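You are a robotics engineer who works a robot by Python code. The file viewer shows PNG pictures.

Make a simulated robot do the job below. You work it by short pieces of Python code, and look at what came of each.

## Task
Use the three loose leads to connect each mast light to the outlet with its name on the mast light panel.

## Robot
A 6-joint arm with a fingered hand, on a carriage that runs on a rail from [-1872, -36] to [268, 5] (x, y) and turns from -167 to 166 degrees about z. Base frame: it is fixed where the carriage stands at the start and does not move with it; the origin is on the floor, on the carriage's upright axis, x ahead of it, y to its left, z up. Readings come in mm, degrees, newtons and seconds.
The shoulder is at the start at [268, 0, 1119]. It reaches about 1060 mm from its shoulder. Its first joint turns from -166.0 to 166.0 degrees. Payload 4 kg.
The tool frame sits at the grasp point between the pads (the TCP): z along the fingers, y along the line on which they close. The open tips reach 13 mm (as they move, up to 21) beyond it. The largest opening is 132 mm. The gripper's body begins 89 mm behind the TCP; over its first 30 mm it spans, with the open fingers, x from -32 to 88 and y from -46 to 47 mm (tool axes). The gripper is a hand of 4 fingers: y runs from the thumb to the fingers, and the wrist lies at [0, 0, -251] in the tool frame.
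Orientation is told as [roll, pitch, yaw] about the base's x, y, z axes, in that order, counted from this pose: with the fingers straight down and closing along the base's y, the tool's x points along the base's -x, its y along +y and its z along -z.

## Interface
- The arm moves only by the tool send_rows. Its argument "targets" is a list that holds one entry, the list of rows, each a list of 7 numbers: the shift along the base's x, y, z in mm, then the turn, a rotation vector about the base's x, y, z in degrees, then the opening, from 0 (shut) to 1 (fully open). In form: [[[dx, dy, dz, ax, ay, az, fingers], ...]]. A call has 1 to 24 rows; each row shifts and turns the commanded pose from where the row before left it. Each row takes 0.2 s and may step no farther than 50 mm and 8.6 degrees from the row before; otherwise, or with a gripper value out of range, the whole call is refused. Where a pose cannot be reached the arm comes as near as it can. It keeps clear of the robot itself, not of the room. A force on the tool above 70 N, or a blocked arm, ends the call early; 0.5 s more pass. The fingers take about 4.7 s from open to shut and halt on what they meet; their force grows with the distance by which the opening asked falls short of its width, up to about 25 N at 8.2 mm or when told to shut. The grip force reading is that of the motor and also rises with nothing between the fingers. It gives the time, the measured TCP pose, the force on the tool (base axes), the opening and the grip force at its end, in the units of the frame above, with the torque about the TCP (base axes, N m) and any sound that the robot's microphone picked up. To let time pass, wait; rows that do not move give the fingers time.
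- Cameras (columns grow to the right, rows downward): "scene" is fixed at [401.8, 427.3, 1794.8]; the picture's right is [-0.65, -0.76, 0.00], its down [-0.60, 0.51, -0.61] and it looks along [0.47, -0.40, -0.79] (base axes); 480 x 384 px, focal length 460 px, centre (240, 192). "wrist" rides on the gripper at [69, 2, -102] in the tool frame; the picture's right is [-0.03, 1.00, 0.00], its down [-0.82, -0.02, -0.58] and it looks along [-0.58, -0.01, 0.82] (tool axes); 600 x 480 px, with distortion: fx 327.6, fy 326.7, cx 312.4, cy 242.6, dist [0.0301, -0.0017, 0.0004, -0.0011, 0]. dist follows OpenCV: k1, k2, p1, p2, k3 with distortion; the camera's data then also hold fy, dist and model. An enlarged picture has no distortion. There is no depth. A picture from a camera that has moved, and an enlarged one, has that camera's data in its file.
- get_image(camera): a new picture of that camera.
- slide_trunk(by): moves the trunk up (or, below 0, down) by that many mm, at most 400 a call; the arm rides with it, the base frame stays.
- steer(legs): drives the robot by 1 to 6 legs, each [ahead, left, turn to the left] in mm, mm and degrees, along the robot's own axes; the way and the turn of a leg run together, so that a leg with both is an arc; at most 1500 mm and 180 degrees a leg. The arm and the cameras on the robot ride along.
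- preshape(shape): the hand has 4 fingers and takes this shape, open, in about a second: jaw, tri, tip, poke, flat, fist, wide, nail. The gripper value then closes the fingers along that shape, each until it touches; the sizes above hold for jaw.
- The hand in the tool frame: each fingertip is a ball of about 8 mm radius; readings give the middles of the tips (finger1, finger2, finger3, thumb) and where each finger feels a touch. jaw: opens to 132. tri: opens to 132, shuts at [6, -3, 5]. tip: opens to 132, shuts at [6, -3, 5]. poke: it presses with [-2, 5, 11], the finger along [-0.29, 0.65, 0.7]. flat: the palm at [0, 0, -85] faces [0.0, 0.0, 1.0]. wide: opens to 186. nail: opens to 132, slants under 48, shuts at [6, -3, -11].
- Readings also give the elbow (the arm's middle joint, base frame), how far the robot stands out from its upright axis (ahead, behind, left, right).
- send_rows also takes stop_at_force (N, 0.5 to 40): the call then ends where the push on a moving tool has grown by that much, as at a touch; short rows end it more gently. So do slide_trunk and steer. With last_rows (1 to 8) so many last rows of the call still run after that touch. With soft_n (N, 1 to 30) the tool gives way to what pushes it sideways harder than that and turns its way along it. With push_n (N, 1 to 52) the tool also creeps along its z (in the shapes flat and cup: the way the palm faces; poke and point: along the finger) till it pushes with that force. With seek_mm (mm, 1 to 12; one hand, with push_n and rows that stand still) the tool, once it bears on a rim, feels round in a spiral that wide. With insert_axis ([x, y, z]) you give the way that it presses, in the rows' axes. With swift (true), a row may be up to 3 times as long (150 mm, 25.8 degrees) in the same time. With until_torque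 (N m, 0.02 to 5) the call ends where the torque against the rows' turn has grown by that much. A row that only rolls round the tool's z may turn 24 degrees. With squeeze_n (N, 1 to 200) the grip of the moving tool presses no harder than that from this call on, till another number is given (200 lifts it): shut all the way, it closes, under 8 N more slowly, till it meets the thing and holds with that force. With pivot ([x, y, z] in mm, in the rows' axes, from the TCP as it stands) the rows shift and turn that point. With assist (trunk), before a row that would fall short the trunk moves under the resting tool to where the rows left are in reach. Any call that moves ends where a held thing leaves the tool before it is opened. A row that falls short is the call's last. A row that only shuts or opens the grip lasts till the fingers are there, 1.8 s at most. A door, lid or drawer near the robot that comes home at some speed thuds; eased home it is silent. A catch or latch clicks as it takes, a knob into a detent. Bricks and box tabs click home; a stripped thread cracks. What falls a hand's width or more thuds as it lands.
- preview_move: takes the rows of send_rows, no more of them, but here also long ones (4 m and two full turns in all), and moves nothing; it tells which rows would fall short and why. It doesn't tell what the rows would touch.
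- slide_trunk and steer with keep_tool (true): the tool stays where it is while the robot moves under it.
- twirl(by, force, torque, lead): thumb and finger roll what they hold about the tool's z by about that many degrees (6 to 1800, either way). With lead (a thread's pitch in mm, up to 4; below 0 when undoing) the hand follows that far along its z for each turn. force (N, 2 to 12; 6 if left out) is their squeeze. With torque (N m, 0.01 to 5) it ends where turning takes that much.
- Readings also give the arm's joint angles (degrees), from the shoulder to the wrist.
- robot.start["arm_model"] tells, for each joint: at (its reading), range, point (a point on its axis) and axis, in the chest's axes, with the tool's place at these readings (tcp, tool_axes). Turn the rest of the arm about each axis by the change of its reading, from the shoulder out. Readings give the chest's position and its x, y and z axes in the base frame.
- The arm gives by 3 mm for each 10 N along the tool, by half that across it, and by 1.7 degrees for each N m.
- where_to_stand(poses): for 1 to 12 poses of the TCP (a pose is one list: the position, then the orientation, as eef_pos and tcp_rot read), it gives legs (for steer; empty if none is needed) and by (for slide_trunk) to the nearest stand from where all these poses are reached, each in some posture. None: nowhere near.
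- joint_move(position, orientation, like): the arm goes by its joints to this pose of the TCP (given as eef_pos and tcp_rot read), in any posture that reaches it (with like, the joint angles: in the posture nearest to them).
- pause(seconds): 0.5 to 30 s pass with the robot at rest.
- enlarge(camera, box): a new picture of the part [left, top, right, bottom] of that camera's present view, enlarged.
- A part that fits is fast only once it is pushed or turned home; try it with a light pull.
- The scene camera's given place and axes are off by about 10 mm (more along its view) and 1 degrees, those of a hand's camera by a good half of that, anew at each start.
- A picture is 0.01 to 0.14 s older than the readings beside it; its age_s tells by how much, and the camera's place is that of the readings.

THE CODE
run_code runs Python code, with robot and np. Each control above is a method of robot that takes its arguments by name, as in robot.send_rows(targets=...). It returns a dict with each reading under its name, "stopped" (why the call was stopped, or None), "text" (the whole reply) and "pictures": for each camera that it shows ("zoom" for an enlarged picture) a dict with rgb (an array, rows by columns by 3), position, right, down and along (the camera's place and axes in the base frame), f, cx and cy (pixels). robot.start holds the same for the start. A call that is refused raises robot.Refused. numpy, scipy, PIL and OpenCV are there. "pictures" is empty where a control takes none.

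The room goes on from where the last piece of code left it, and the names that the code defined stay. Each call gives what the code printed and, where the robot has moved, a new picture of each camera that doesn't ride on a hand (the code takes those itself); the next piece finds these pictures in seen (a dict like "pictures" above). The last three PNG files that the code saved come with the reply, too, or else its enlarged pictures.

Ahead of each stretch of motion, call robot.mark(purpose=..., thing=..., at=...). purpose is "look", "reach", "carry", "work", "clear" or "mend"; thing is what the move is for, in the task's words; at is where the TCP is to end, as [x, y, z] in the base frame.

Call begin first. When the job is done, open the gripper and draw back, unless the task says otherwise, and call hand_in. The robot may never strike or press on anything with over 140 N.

Request:
begin()

```text
The code runs in /workdir/runs/start0.
clock: 0.0
eef_pos: [501.9, 236.2, 1201.3]
tcp_rot: [0.0, -0.1, 0.1]
wrist_force: [0.5, 0.4, 0.4]
ft_torque: [0.0, 0.0, 0.03]
opening: 131.9
gripper_force: 0.0
shape: jaw
fingertips: [[18.6, 73.2, 4.6], [-16.7, 73.8, 5.0], [-17.8, -73.7, 4.9], [17.6, -74.5, 4.8]]
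joint angles: [-45.4, -10.2, 0.0, 120.3, 0.0, 69.8, -44.6]
elbow: [244.3, -25.0, 1542.6]
trunk travel left (down, up): [-435.0, 193.0]
robot x, y, heading: [-1.0, -0.5, -0.0]
stands out: [559.0, 2104.0, 319.0, 238.0]
chest position: [269.6, -0.4, 1119.9]
chest axes: [[1.0, 0.0, 0.0], [0.0, 1.0, 0.0], [0.0, 0.0, 1.0]]
at 0 s; pictures: scene
```

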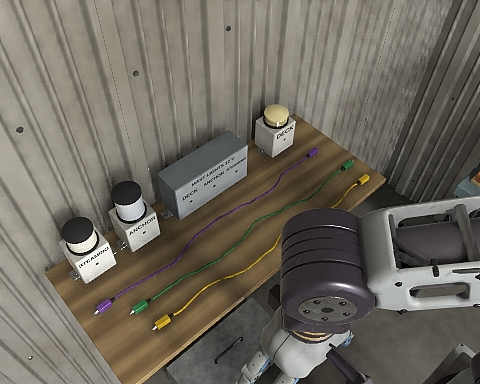

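```python
from PIL import Image
import json
print({k:v for k,v in robot.start.items() if k not in('pictures',)})
print({k:{a:b for a,b in v.items() if a!='rgb'} for k,v in robot.start['pictures'].items()})
r=robot.get_image(camera='wrist')
print(r['text'])
w0=r['pictures']['wrist']
print({a:b for a,b in w0.items() if a!='rgb'})
Image.fromarray(w0['rgb']).save('w0.png')
z=robot.enlarge(camera='scene',box=[30,170,200,306])
Image.fromarray(z['pictures']['zoom']['rgb']).save('z1.png')
print({a:b for a,b in z['pictures']['zoom'].items() if a!='rgb'},z['pictures']['zoom']['rgb'].shape)
z=robot.enlarge(camera='scene',box=[150,95,310,223])
Image.fromarray(z['pictures']['zoom']['rgb']).save('z2.png')
```

```text
{'stopped': None, 'text': 'clock: 0.0\neef_pos: [501.9, 236.2, 1201.3]\ntcp_rot: [0.0, -0.1, 0.1]\nwrist_force: [0.5, 0.4, 0.4]\nft_torque: [0.0, 0.0, 0.03]\nopening: 131.9\ngripper_force: 0.0\nshape: jaw\nfingertips: [[18.6, 73.2, 4.6], [-16.7, 73.8, 5.0], [-17.8, -73.7, 4.9], [17.6, -74.5, 4.8]]\njoint angles: [-45.4, -10.2, 0.0, 120.3, 0.0, 69.8, -44.6]\nelbow: [244.3, -25.0, 1542.6]\ntrunk travel left (down, up): [-435.0, 193.0]\nrobot x, y, heading: [-1.0, -0.5, -0.0]\nstands out: [559.0, 2104.0, 319.0, 238.0]\nchest position: [269.6, -0.4, 1119.9]\nchest axes: [[1.0, 0.0, 0.0], [0.0, 1.0, 0.0], [0.0, 0.0, 1.0]]', 'clock': 0.0, 'eef_pos': [501.9, 236.2, 1201.3], 'tcp_rot': [0.0, -0.1, 0.1], 'wrist_force': [0.5, 0.4, 0.4], 'ft_torque': [0.0, 0.0, 0.03], 'opening': 131.9, 'gripper_force': 0.0, 'shape': 'jaw', 'fingertips': [[18.6, 73.2, 4.6], [-16.7, 73.8, 5.0], [-17.8, -73.7, 4.9], [17.6, -74.5, 4.8]], 'joint angles': [-45.4, -10.2, 0.0, 120.3, 0.0, 69.8, -44.6], 'elbow': [244.3, -25.0, 1542.6], 'trunk travel left (down, up)': [-435.0, 193.0], 'robot x, y, heading':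 [-1.0, -0.5, -0.0], 'stands out': [559.0, 2104.0, 319.0, 238.0], 'chest position': [269.6, -0.4, 1119.9], 'chest axes': [[1.0, 0.0, 0.0], [0.0, 1.0, 0.0], [0.0, 0.0, 1.0]], 'arm_model': {'at': [-45.42, -10.16, 0.0, 120.32, -0.01, 69.83, -44.58], 'range': [[-164.0, 164.0], [-84.0, 118.0], [0.0, 0.0], [2.0, 147.0], [-164.0, 164.0], [-115.0, 115.0], [-172.0, 172.0]], 'point': [[0.0, 0.0, -162.5], [0.0, 0.0, 0.0], [-15.7, -16.0, 125.2], [-24.8, -25.2, 424.4], [64.2, 65.1, 420.5], [232.6, 236.1, 332.4], [232.6, 236.1, 262.4]], 'axis': [[0.0, 0.0, -1.0], [-0.7123, 0.7019, 0.0], [0.0, 0.0, 0.0], [-0.7123, 0.7019, 0.0], [0.6589, 0.6686, -0.3447], [-0.7123, 0.7019, -0.0001], [0.0001, 0.0, -1.0]], 'slides': [False, False, False, False, False, False, False], 'tcp': [232.7, 236.1, 81.1], 'tool_axes': [[-1.0, 0.0, -0.0001], [0.0, 1.0, 0.0], [0.0001, 0.0, -1.0]]}}
{'scene': {'position': array([ 401.8,  427.3, 1794.8]), 'right': array([-0.6489, -0.7609,  0.    ]), 'down': array([-0.6002,  0.5118, -0.6147]), 'along': array([ 0.4677, -0.3988, -0.7888]), 'f': 460.2, 'cx': 240.0, 'cy': 192.0, 'age_s': 0.098}, 'wrist': {'position': array([ 430.7,  237.3, 1303.1]), 'right': array([ 0.0248,  0.9997, -0.0031]), 'down': array([ 0.8163, -0.0185,  0.5774]), 'along': array([ 0.5772, -0.0169, -0.8165]), 'f': 327.6, 'cx': 312.4, 'cy': 242.6, 'fy': 326.7, 'dist': array([ 0.0301, -0.0017,  0.0004, -0.0011,  0.    ]), 'model': 'radial', 'age_s': 0.032}}
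taken
{'position': array([ 430.7,  237.3, 1303.1]), 'right': array([ 0.0248,  0.9997, -0.0031]), 'down': array([ 0.8163, -0.0185,  0.5774]), 'along': array([ 0.5772, -0.0169, -0.8165]), 'f': 327.6, 'cx': 312.4, 'cy': 242.6, 'fy': 326.7, 'dist': array([ 0.0301, -0.0017,  0.0004, -0.0011,  0.    ]), 'model': 'radial', 'age_s': 0.032}
{'position': array([ 401.8,  427.3, 1794.8]), 'right': array([-0.6489, -0.7609,  0.    ]), 'down': array([-0.6002,  0.5118, -0.6147]), 'along': array([ 0.4677, -0.3988, -0.7888]), 'f': 1299.4, 'cx': 592.9, 'cy': 62.1, 'age_s': 0.098} (384, 480, 3)
at 0 s; pictures: w0.png, z1.png, z2.png
```

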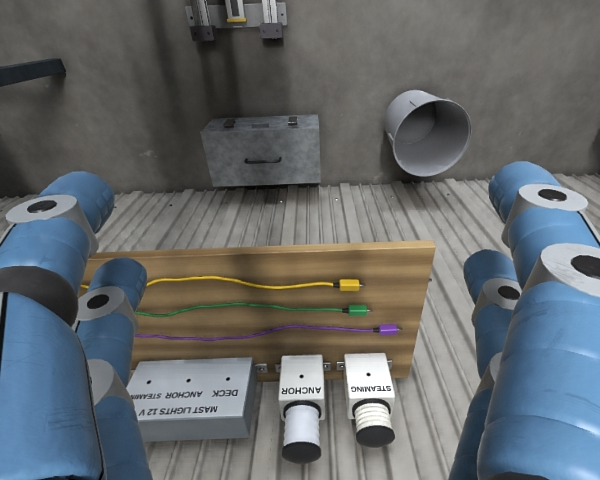

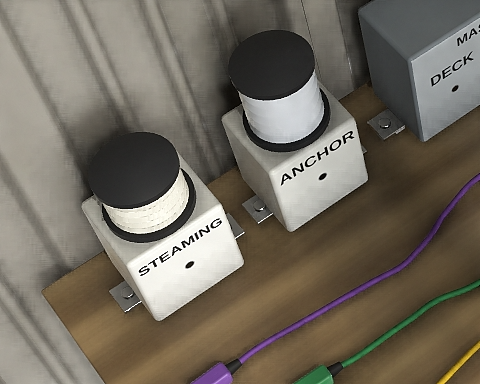

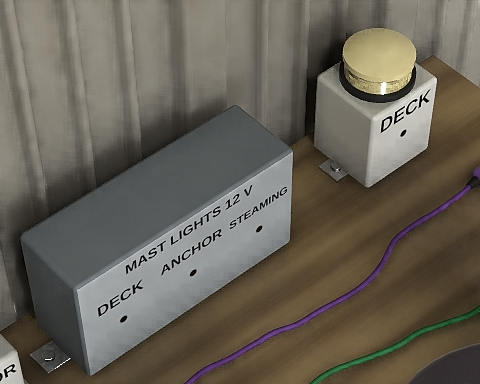

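```python
import cv2
def zoom(cam,box,name=None,scale=2):
    z=robot.enlarge(camera=cam,box=box)['pictures']['zoom']
    if name:
        im=Image.fromarray(z['rgb']); im=im.resize((im.width*scale,im.height*scale),Image.LANCZOS); im.save(name)
    return z
sA=zoom('scene',[85,270,185,350],'z1.png')
sB=zoom('scene',[285,125,385,205],'z2.png')
wA=zoom('wrist',[315,265,415,345],'z3.png')
print({a:b for a,b in wA.items() if a!='rgb'},wA['rgb'].shape)
```

```text
{'position': array([ 430.7,  237.3, 1303.1]), 'right': array([ 0.0248,  0.9997, -0.0031]), 'down': array([ 0.8163, -0.0185,  0.5774]), 'along': array([ 0.5772, -0.0169, -0.8165]), 'f': 1961.3, 'cx': -14.4, 'cy': -134.3, 'age_s': 0.032} (479, 600, 3)
at 0 s; pictures: z1.png, z2.png, z3.png
```

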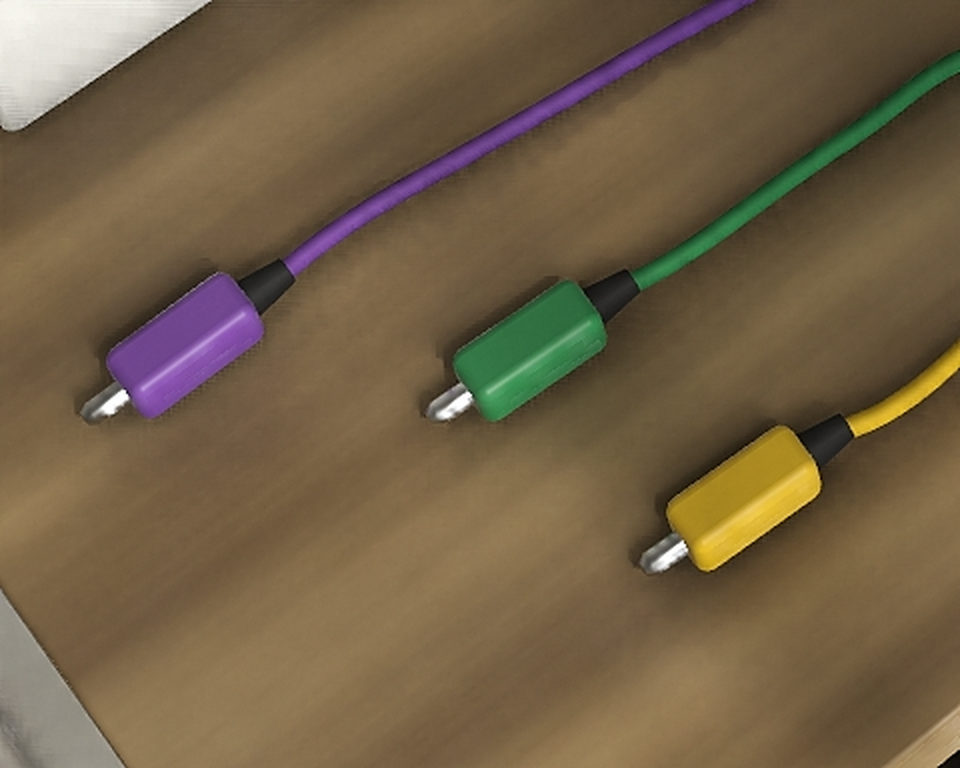

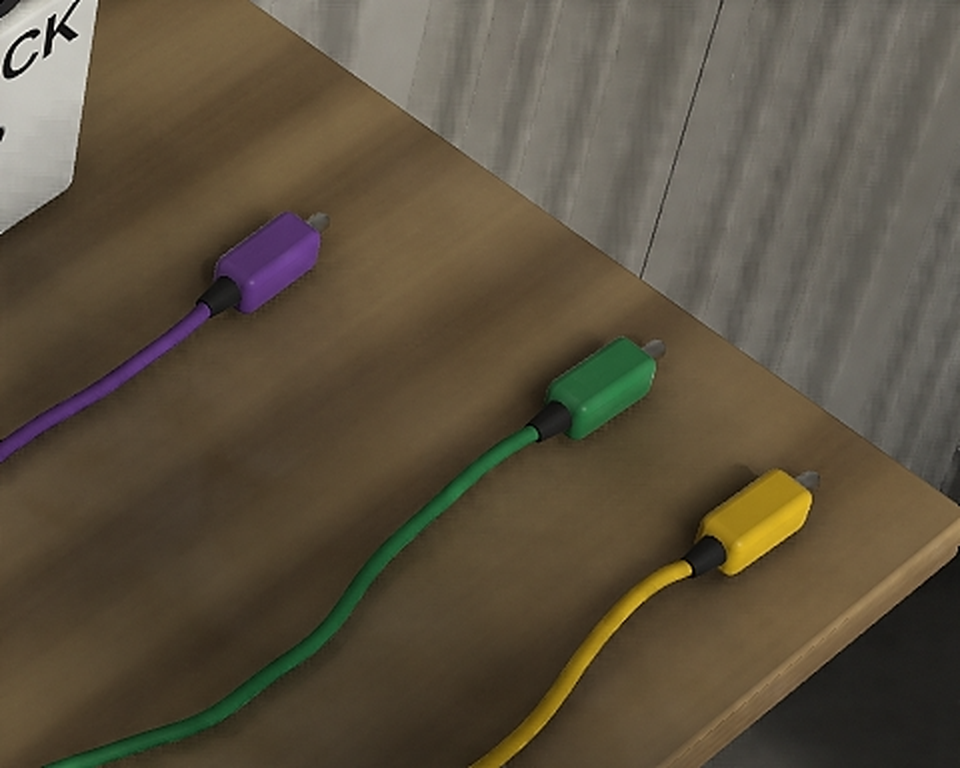

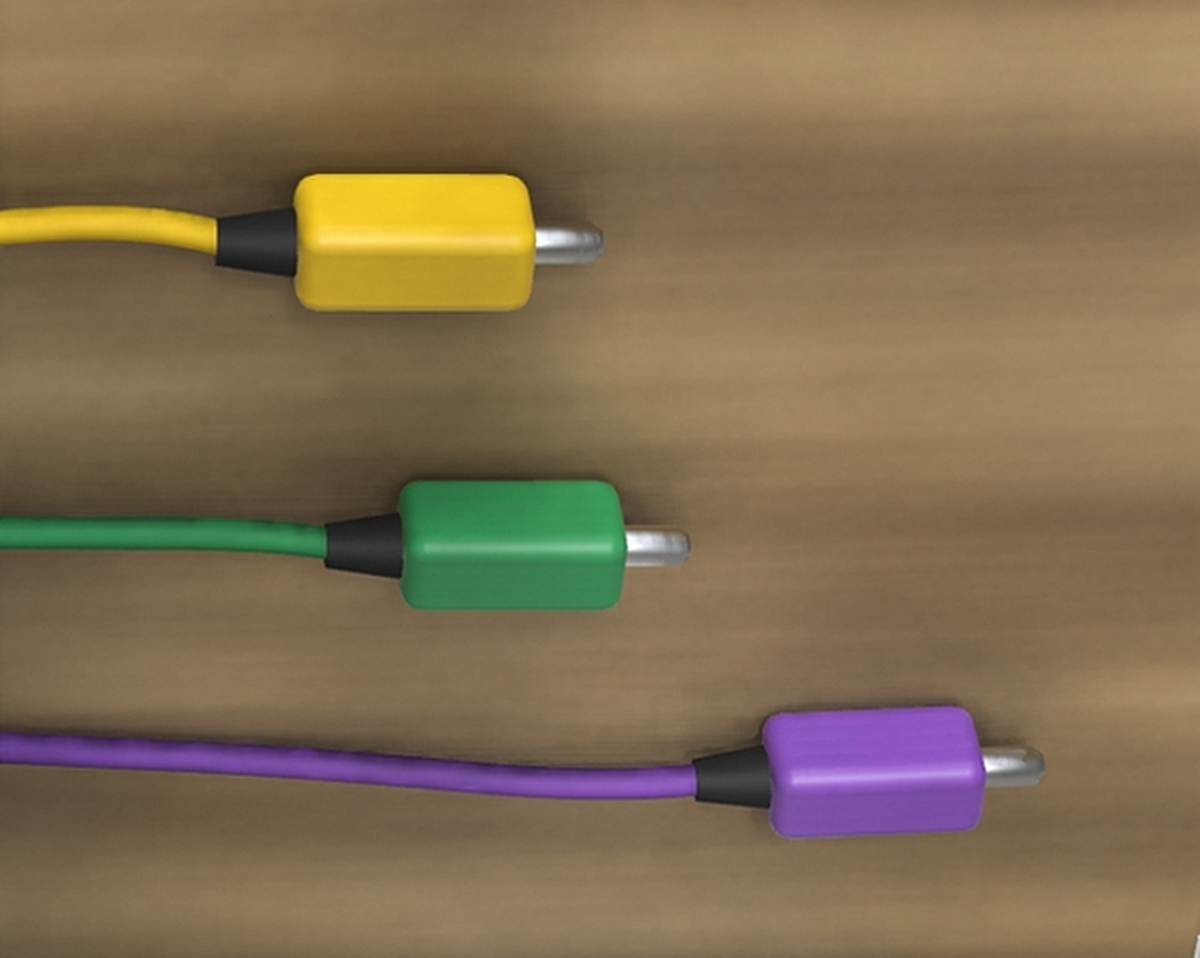

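```python
def ray(p,u,v):
    f=p['f']; fy=p.get('fy',f)
    if 'dist' in p and p['dist'] is not None:
        K=np.array([[f,0,p['cx']],[0,fy,p['cy']],[0,0,1.]])
        x,y=cv2.undistortPoints(np.array([[[u,v]]],float),K,np.array(p['dist'],float))[0,0]
    else:
        x,y=(u-p['cx'])/f,(v-p['cy'])/fy
    d=np.array(p['along'])+x*np.array(p['right'])+y*np.array(p['down'])
    return np.array(p['position'],float),d/np.linalg.norm(d)
def tri(rs):
    A=np.zeros((3,3));b=np.zeros(3)
    for o,d in rs:
        M=np.eye(3)-np.outer(d,d);A+=M;b+=M@o
    X=np.linalg.solve(A,b)
    return X,[round(float(np.linalg.norm(np.cross(X-o,d))),2) for o,d in rs]
def onz(r,z):
    o,d=r; return o+d*(z-o[2])/d[2]
def proj(p,X):
    X=np.array(X,float)-p['position']
    x,y,z=X@p['right'],X@p['down'],X@p['along']
    x/=z;y/=z
    if p.get('dist') is not None:
        k1,k2,p1,p2,k3=p['dist'];r2=x*x+y*y
        x,y=x*(1+k1*r2+k2*r2*r2)+2*p1*x*y+p2*(r2+2*x*x),y*(1+k1*r2+k2*r2*r2)+p1*(r2+2*y*y)+2*p2*x*y
    return np.array([p['cx']+p['f']*x,p['cy']+p.get('fy',p['f'])*y])
np.set_printoptions(precision=1,suppress=True)
for n,a,b in [('purple',(84,414),(1044,765)),('green',(428,414),(690,547)),('yellow',(643,566),(603,242))]:
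    print(n,tri([ray(sA,a[0]/2,a[1]/2),ray(wA,b[0]/2,b[1]/2)]))
for n,a,b in [('purple',(289,269),(696,780)),('green',(634,279),(326,545)),('yellow',(848,425),(217,241))]:
    print(n,'boot',tri([ray(sA,a[0]/2,a[1]/2),ray(wA,b[0]/2,b[1]/2)]))
sL=zoom('scene',[60,195,170,283],'z1.png')
wL=zoom('wrist',[270,340,410,452],'z2.png')
wP=zoom('wrist',[120,340,260,452],'z3.png')
sP=zoom('scene',[155,135,265,223],None)
```

```text
purple (array([890.6, 395.4, 910.7]), [13.6, 13.6])
green (array([843. , 339.5, 910.8]), [13.89, 13.89])
yellow (array([787.6, 323.4, 906.9]), [13.59, 13.59])
purple boot (array([888.5, 344.2, 914.5]), [14.47, 14.47])
green boot (array([837.4, 288.5, 915.1]), [14.63, 14.63])
yellow boot (array([782. , 272.5, 912.3]), [14.47, 14.47])
at 0 s; pictures: z1.png, z2.png, z3.png
```

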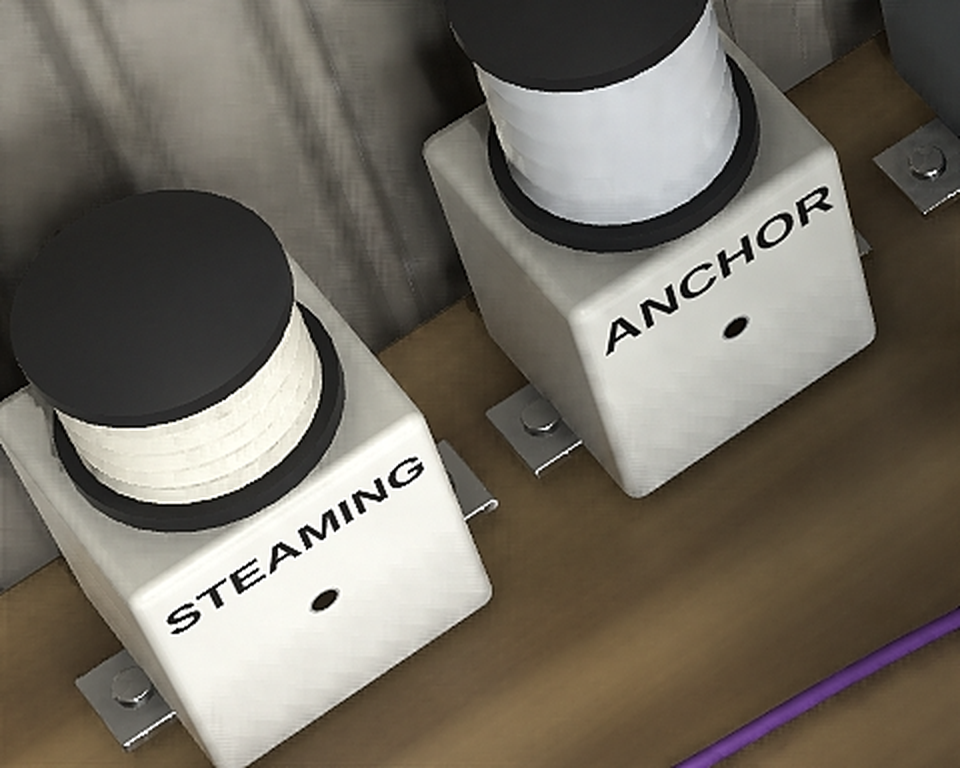

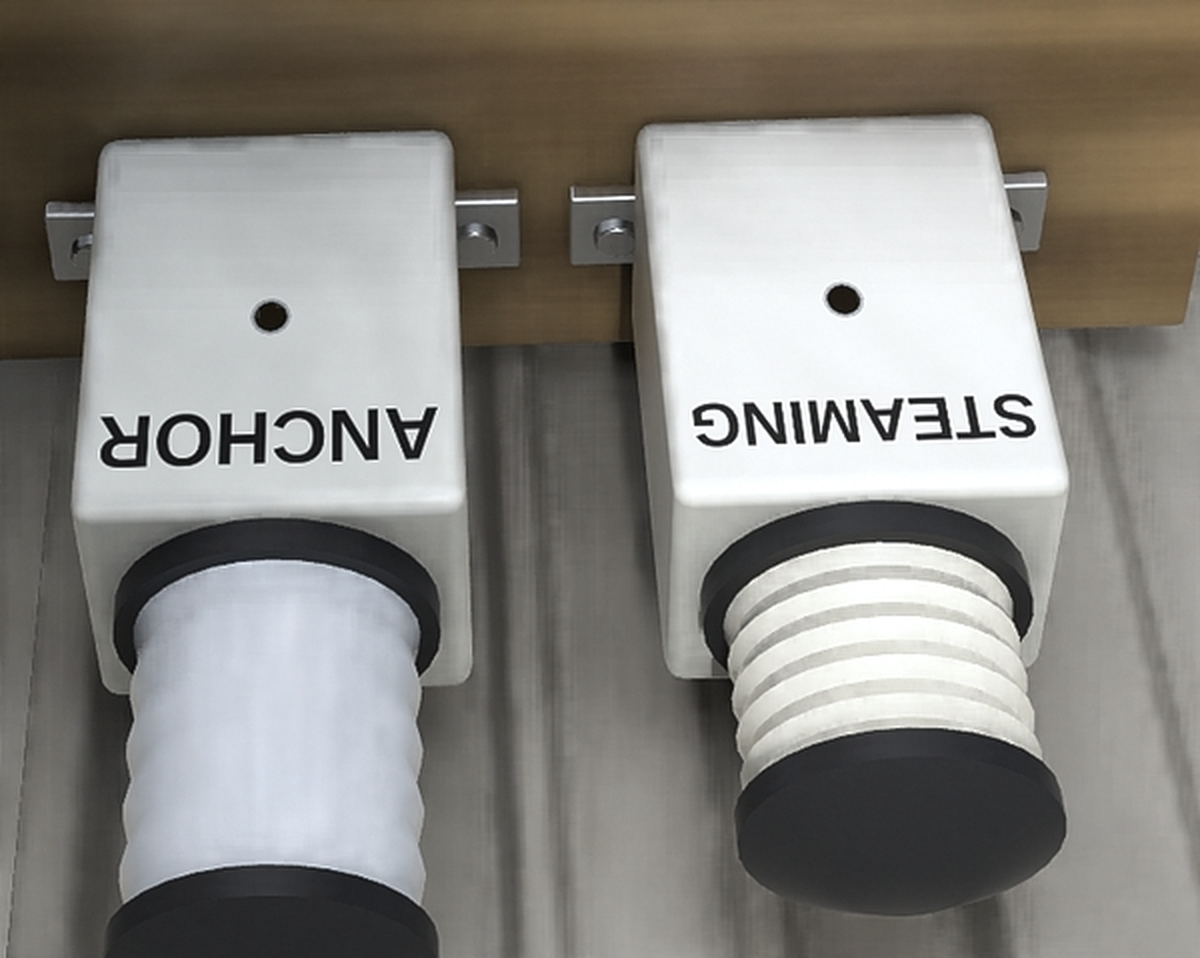

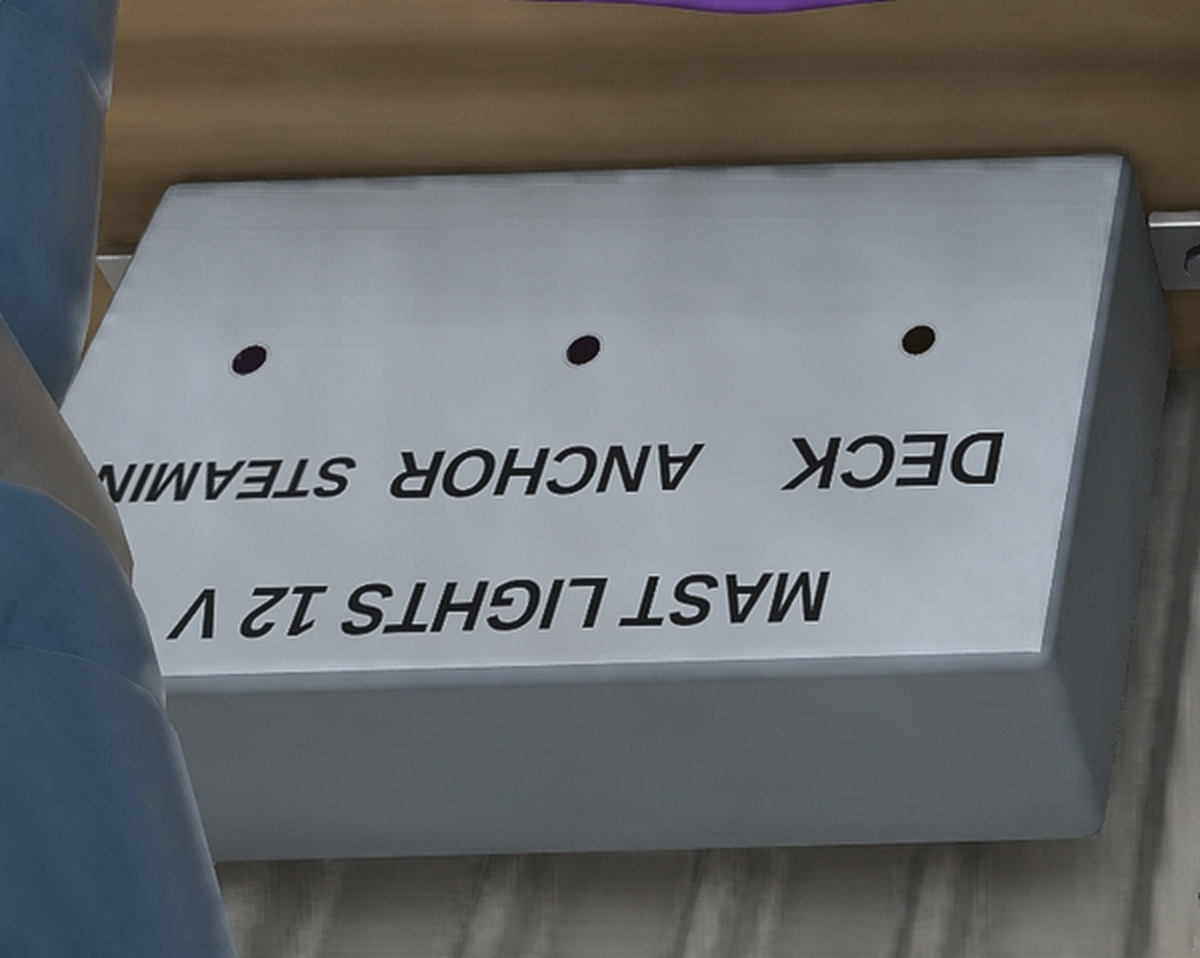

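```python
def save(z,name,scale=2):
    im=Image.fromarray(z['rgb']); im=im.resize((im.width*scale,im.height*scale),Image.LANCZOS); im.save(name)
def blob(p,u,v,R=14):
    g=p['rgb'].astype(float).mean(2)
    u0,v0=int(round(u)),int(round(v))
    a,b=max(v0-R,0),max(u0-R,0)
    s=g[a:v0+R+1,b:u0+R+1]
    bg=np.median(np.r_[s[0],s[-1],s[:,0],s[:,-1]]); lo=s.min()
    m=(s<(bg+lo)/2)
    ys,xs=np.nonzero(m)
    return xs.mean()+b,ys.mean()+a,m.sum(),np.ptp(xs)+1,np.ptp(ys)+1
print(blob(sL,162,300),blob(sL,368,164),blob(wL,421,149),blob(wL,135,158))
for n,a,b in [('Lsteam',(162,300),(421,149)),('Lanch',(368,164),(135,158))]:
    print(n,tri([ray(sL,*blob(sL,*a)[:2]),ray(wL,*blob(wL,*b)[:2])]))
save(sP,'z1.png')
sD=zoom('scene',[240,95,320,159],'z2.png')
save(robot.start['pictures']['scene'],'z3.png',3)
```

```text
(np.float64(161.81176470588235), np.float64(299.63529411764705), np.int64(85), np.int64(13), np.int64(11)) (np.float64(367.3376623376623), np.float64(163.36363636363637), np.int64(77), np.int64(12), np.int64(10)) (np.float64(421.22279792746116), np.float64(149.33160621761658), np.int64(193), np.int64(17), np.int64(15)) (np.float64(134.93782383419688), np.float64(157.84974093264248), np.int64(193), np.int64(17), np.int64(15))
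Lsteam (array([954.6, 335.3, 957.8]), [14.91, 14.91])
Lanch (array([948.2, 219.2, 965.8]), [15.73, 15.73])
at 0 s; pictures: z1.png, z2.png, z3.png
```

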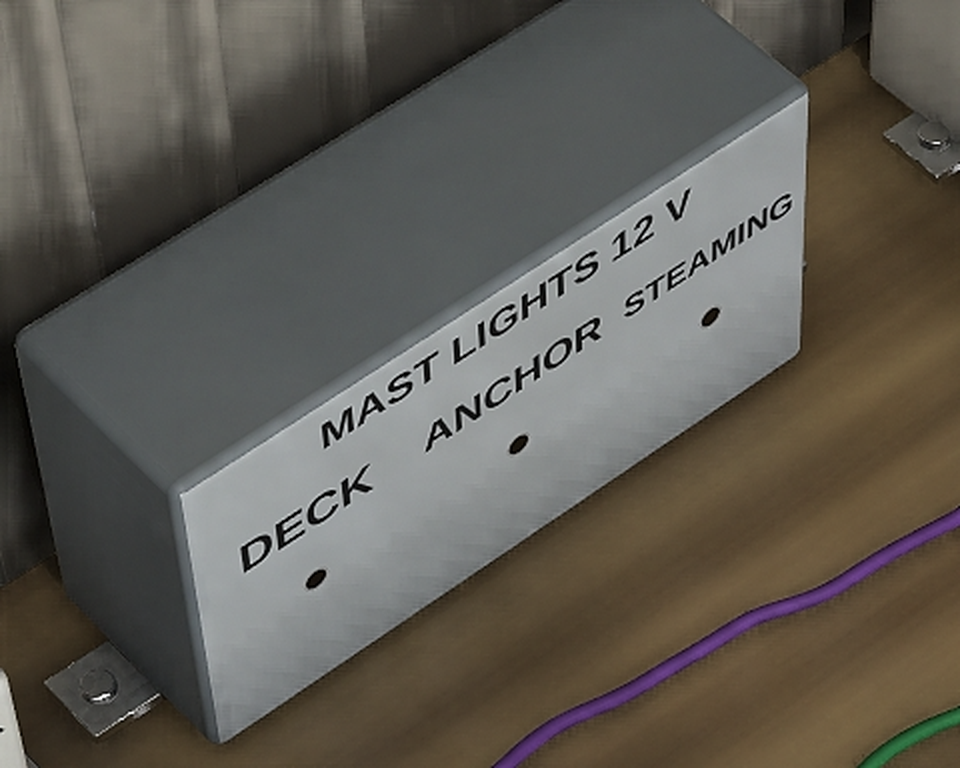

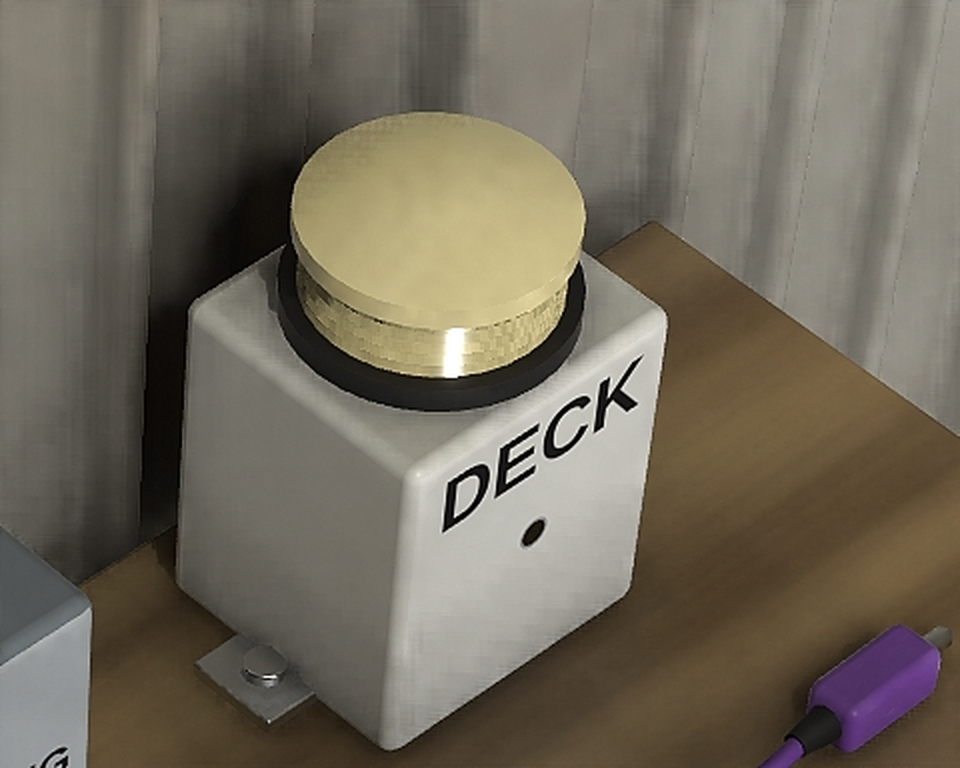

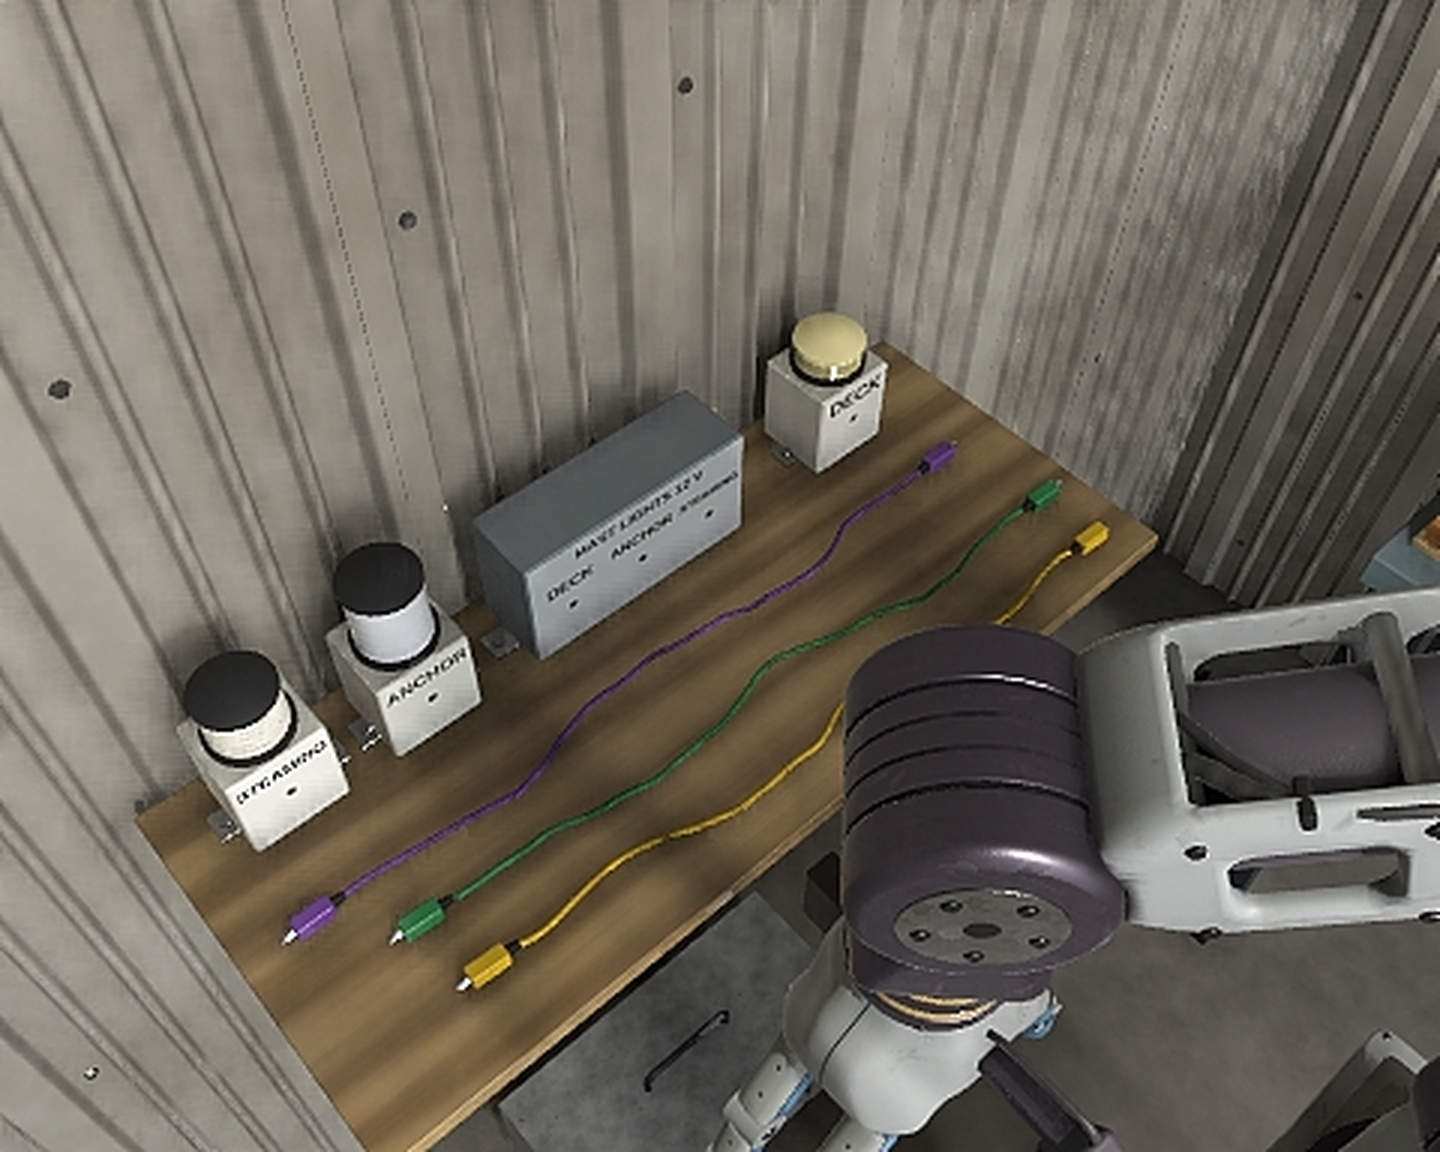

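```python
from scipy.spatial.transform import Rotation as Ro
from scipy.interpolate import CubicSpline, PchipInterpolator
R0=np.diag([-1.,1,-1])
def Rof(rpy): return Ro.from_euler('xyz',rpy,degrees=True)
S={'last':robot.start}
def show(r):
    print({k:r[k] for k in ('stopped','clock','eef_pos','tcp_rot','wrist_force','ft_torque','opening','gripper_force','fingertips') if k in r})
    std=('clock','eef_pos','tcp_rot','wrist_force','ft_torque','opening','gripper_force','fingertips','shape','joint angles','elbow','trunk travel','robot x','stands out','chest')
    for l in r['text'].split('\n'):
        if not l.startswith(std): print('  >',l)
def send(rows,**k):
    r=robot.send_rows(targets=[[[float(x) for x in row] for row in rows]],**k)
    S['last']=r; S['g']=rows[-1][6]; show(r); return r
S['g']=1.0
def plan(wps,n,ease=(1,1)):
    """wps: list of (pos, rpy, grip); smooth path from the present pose in n rows"""
    l=S['last']
    P=np.array([list(l['eef_pos'])+list(l['tcp_rot'])+[S['g']]]+[list(p)+list(o)+[g] for p,o,g in wps],float)
    d=np.maximum(np.linalg.norm(np.diff(P[:,:3],axis=0),axis=1),4*np.linalg.norm(np.diff(P[:,3:6],axis=0),axis=1))+1e-3
    s=np.r_[0,np.cumsum(d)]/d.sum()
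    f=PchipInterpolator(s,P)
    t=(np.arange(n)+.5)/n
    v=np.ones(n)
    if ease[0]: v=np.minimum(v,0.15+t/0.25)
    if ease[1]: v=np.minimum(v,0.1+(1-t)/0.3)
    u=np.r_[0,np.cumsum(v)]/v.sum()
    Q=f(np.clip(u,0,1))
    rows=[]
    for a,b in zip(Q[:-1],Q[1:]):
        rv=(Rof(b[3:6])*Rof(a[3:6]).inv()).as_rotvec(degrees=True)
        rows.append(list(b[:3]-a[:3])+list(rv)+[float(np.clip(b[6],0,1))])
    A=np.array(rows)
    print('max step',np.linalg.norm(A[:,:3],axis=1).max().round(1),np.linalg.norm(A[:,3:6],axis=1).max().round(1))
    return rows
V={0:dict(st=robot.start,pic=w0)}
def snap(name=None):
    p=robot.get_image(camera='wrist')['pictures']['wrist']
    k=max(V)+1; V[k]=dict(st=S['last'],pic=p); p['view']=k
    if name: save(p,name)
    print('view',k); return p
for p in (w0,wA,wL,wP): p['view']=0
rows=plan([((700,255,1160),(0,0,25),0.8)],7)
print(robot.preview_move(targets=[[[float(x) for x in r] for r in rows]+[[85,25,-245,0,0,65,.3],[127,-195,50,0,0,-90,.3],[0,250,0,0,0,0,.3],[-20,-680,-50,0,0,-90,.3]]])['text'])
robot.mark(purpose='reach',thing='left plug of the yellow lead',at=[785,280,912])
r=send(rows)
w1=snap('w.png')
```

```text
max step 36.4 4.5
every row is in reach
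fingertips at the last pose, as now bent (base frame): [[965.0, -327.0, 909.0], [965.0, -363.0, 909.0], [817.0, -363.0, 909.0], [817.0, -327.0, 909.0]]
{'stopped': None, 'clock': 1.9, 'eef_pos': [700.0, 255.1, 1159.0], 'tcp_rot': [0.1, 0.1, 25.0], 'wrist_force': [-0.1, 0.2, 0.6], 'ft_torque': [0.0, 0.02, 0.02], 'opening': 97.1, 'gripper_force': 0.2, 'fingertips': [[18.0, 49.8, 6.7], [-17.7, 50.2, 6.8], [-17.7, -49.7, 6.7], [17.5, -53.9, 7.1]]}
  > joints allow a turn about the tool's z of: [250.0, -80.0]
view 1
at 2 s; pictures: scene, w.png
```

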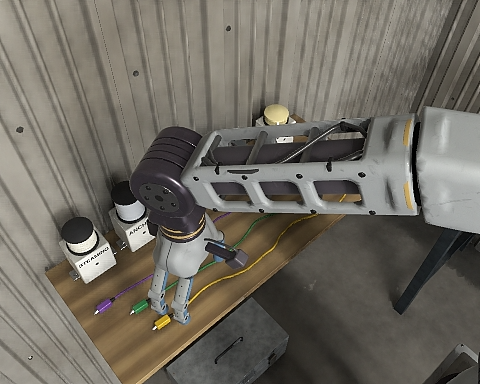

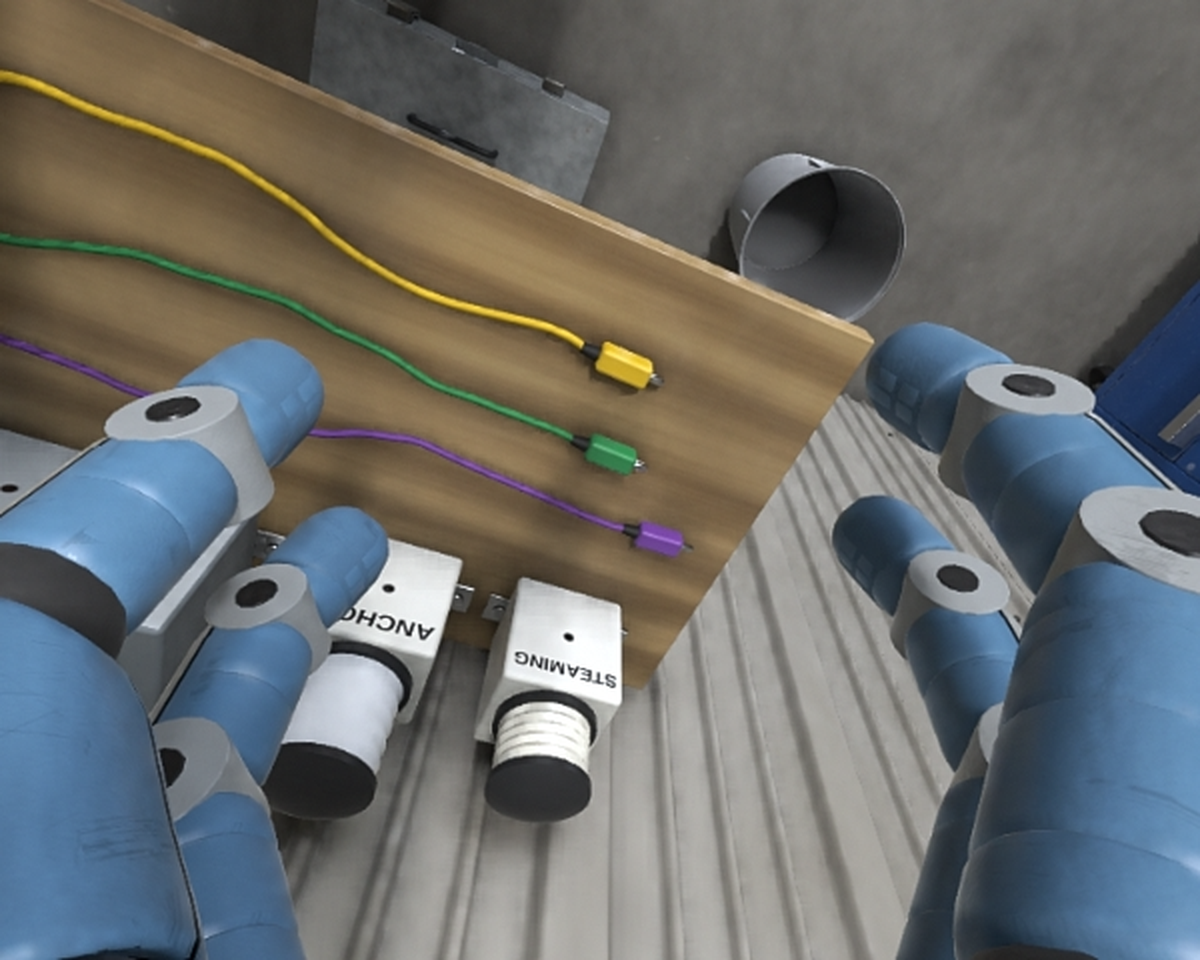

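```python
def wz(box,name=None,scale=2):
    z=zoom('wrist',box,name,scale); z['view']=max(V); return z
w1A=wz([245,160,405,288],'z1.png')
w1L=wz([170,260,330,388],'z2.png')
w1P=wz([0,204,100,284])
sH=zoom('scene',[120,215,270,335],'z3.png')
for p in (w1,w1A,w1L,w1P): print({a:b for a,b in p.items() if a!='rgb'},p['rgb'].shape)
print(r['text'])
```

```text
{'position': array([ 634.8,  226.5, 1261. ]), 'right': array([-0.4,  0.9,  0. ]), 'down': array([0.8, 0.3, 0.6]), 'along': array([ 0.5,  0.2, -0.8]), 'f': 327.6, 'cx': 312.4, 'cy': 242.6, 'fy': 326.7, 'dist': array([ 0., -0.,  0., -0.,  0.]), 'model': 'radial', 'age_s': 0.033, 'view': 1} (480, 600, 3)
{'position': array([ 634.8,  226.5, 1261. ]), 'right': array([-0.4,  0.9,  0. ]), 'down': array([0.8, 0.3, 0.6]), 'along': array([ 0.5,  0.2, -0.8]), 'f': 1223.1, 'cx': 252.9, 'cy': 308.8, 'age_s': 0.033, 'view': 1} (479, 600, 3)
{'position': array([ 634.8,  226.5, 1261. ]), 'right': array([-0.4,  0.9,  0. ]), 'down': array([0.8, 0.3, 0.6]), 'along': array([ 0.5,  0.2, -0.8]), 'f': 1229.4, 'cx': 532.2, 'cy': -65.0, 'age_s': 0.033, 'view': 1} (479, 600, 3)
{'position': array([ 634.8,  226.5, 1261. ]), 'right': array([-0.4,  0.9,  0. ]), 'down': array([0.8, 0.3, 0.6]), 'along': array([ 0.5,  0.2, -0.8]), 'f': 1981.5, 'cx': 1852.2, 'cy': 231.1, 'age_s': 0.033, 'view': 1} (479, 600, 3)
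clock: 1.9
eef_pos: [700.0, 255.1, 1159.0]
tcp_rot: [0.1, 0.1, 25.0]
wrist_force: [-0.1, 0.2, 0.6]
ft_torque: [0.0, 0.02, 0.02]
opening: 97.1
gripper_force: 0.2
shape: jaw
fingertips: [[18.0, 49.8, 6.7], [-17.7, 50.2, 6.8], [-17.7, -49.7, 6.7], [17.5, -53.9, 7.1]]
joint angles: [-30.4, 13.8, 0.0, 99.4, 0.3, 66.9, -84.7]
elbow: [390.0, 71.5, 1520.4]
joints allow a turn about the tool's z of: [250.0, -80.0]
trunk travel left (down, up): [-435.0, 193.0]
robot x, y, heading: [-1.0, -0.5, -0.0]
stands out: [759.0, 2104.0, 331.0, 238.0]
chest position: [269.7, -0.3, 1119.9]
chest axes: [[1.0, 0.0, -0.0001], [0.0, 1.0, 0.0], [0.0001, 0.0, 1.0]]
at 2 s; pictures: z1.png, z2.png, z3.png
```

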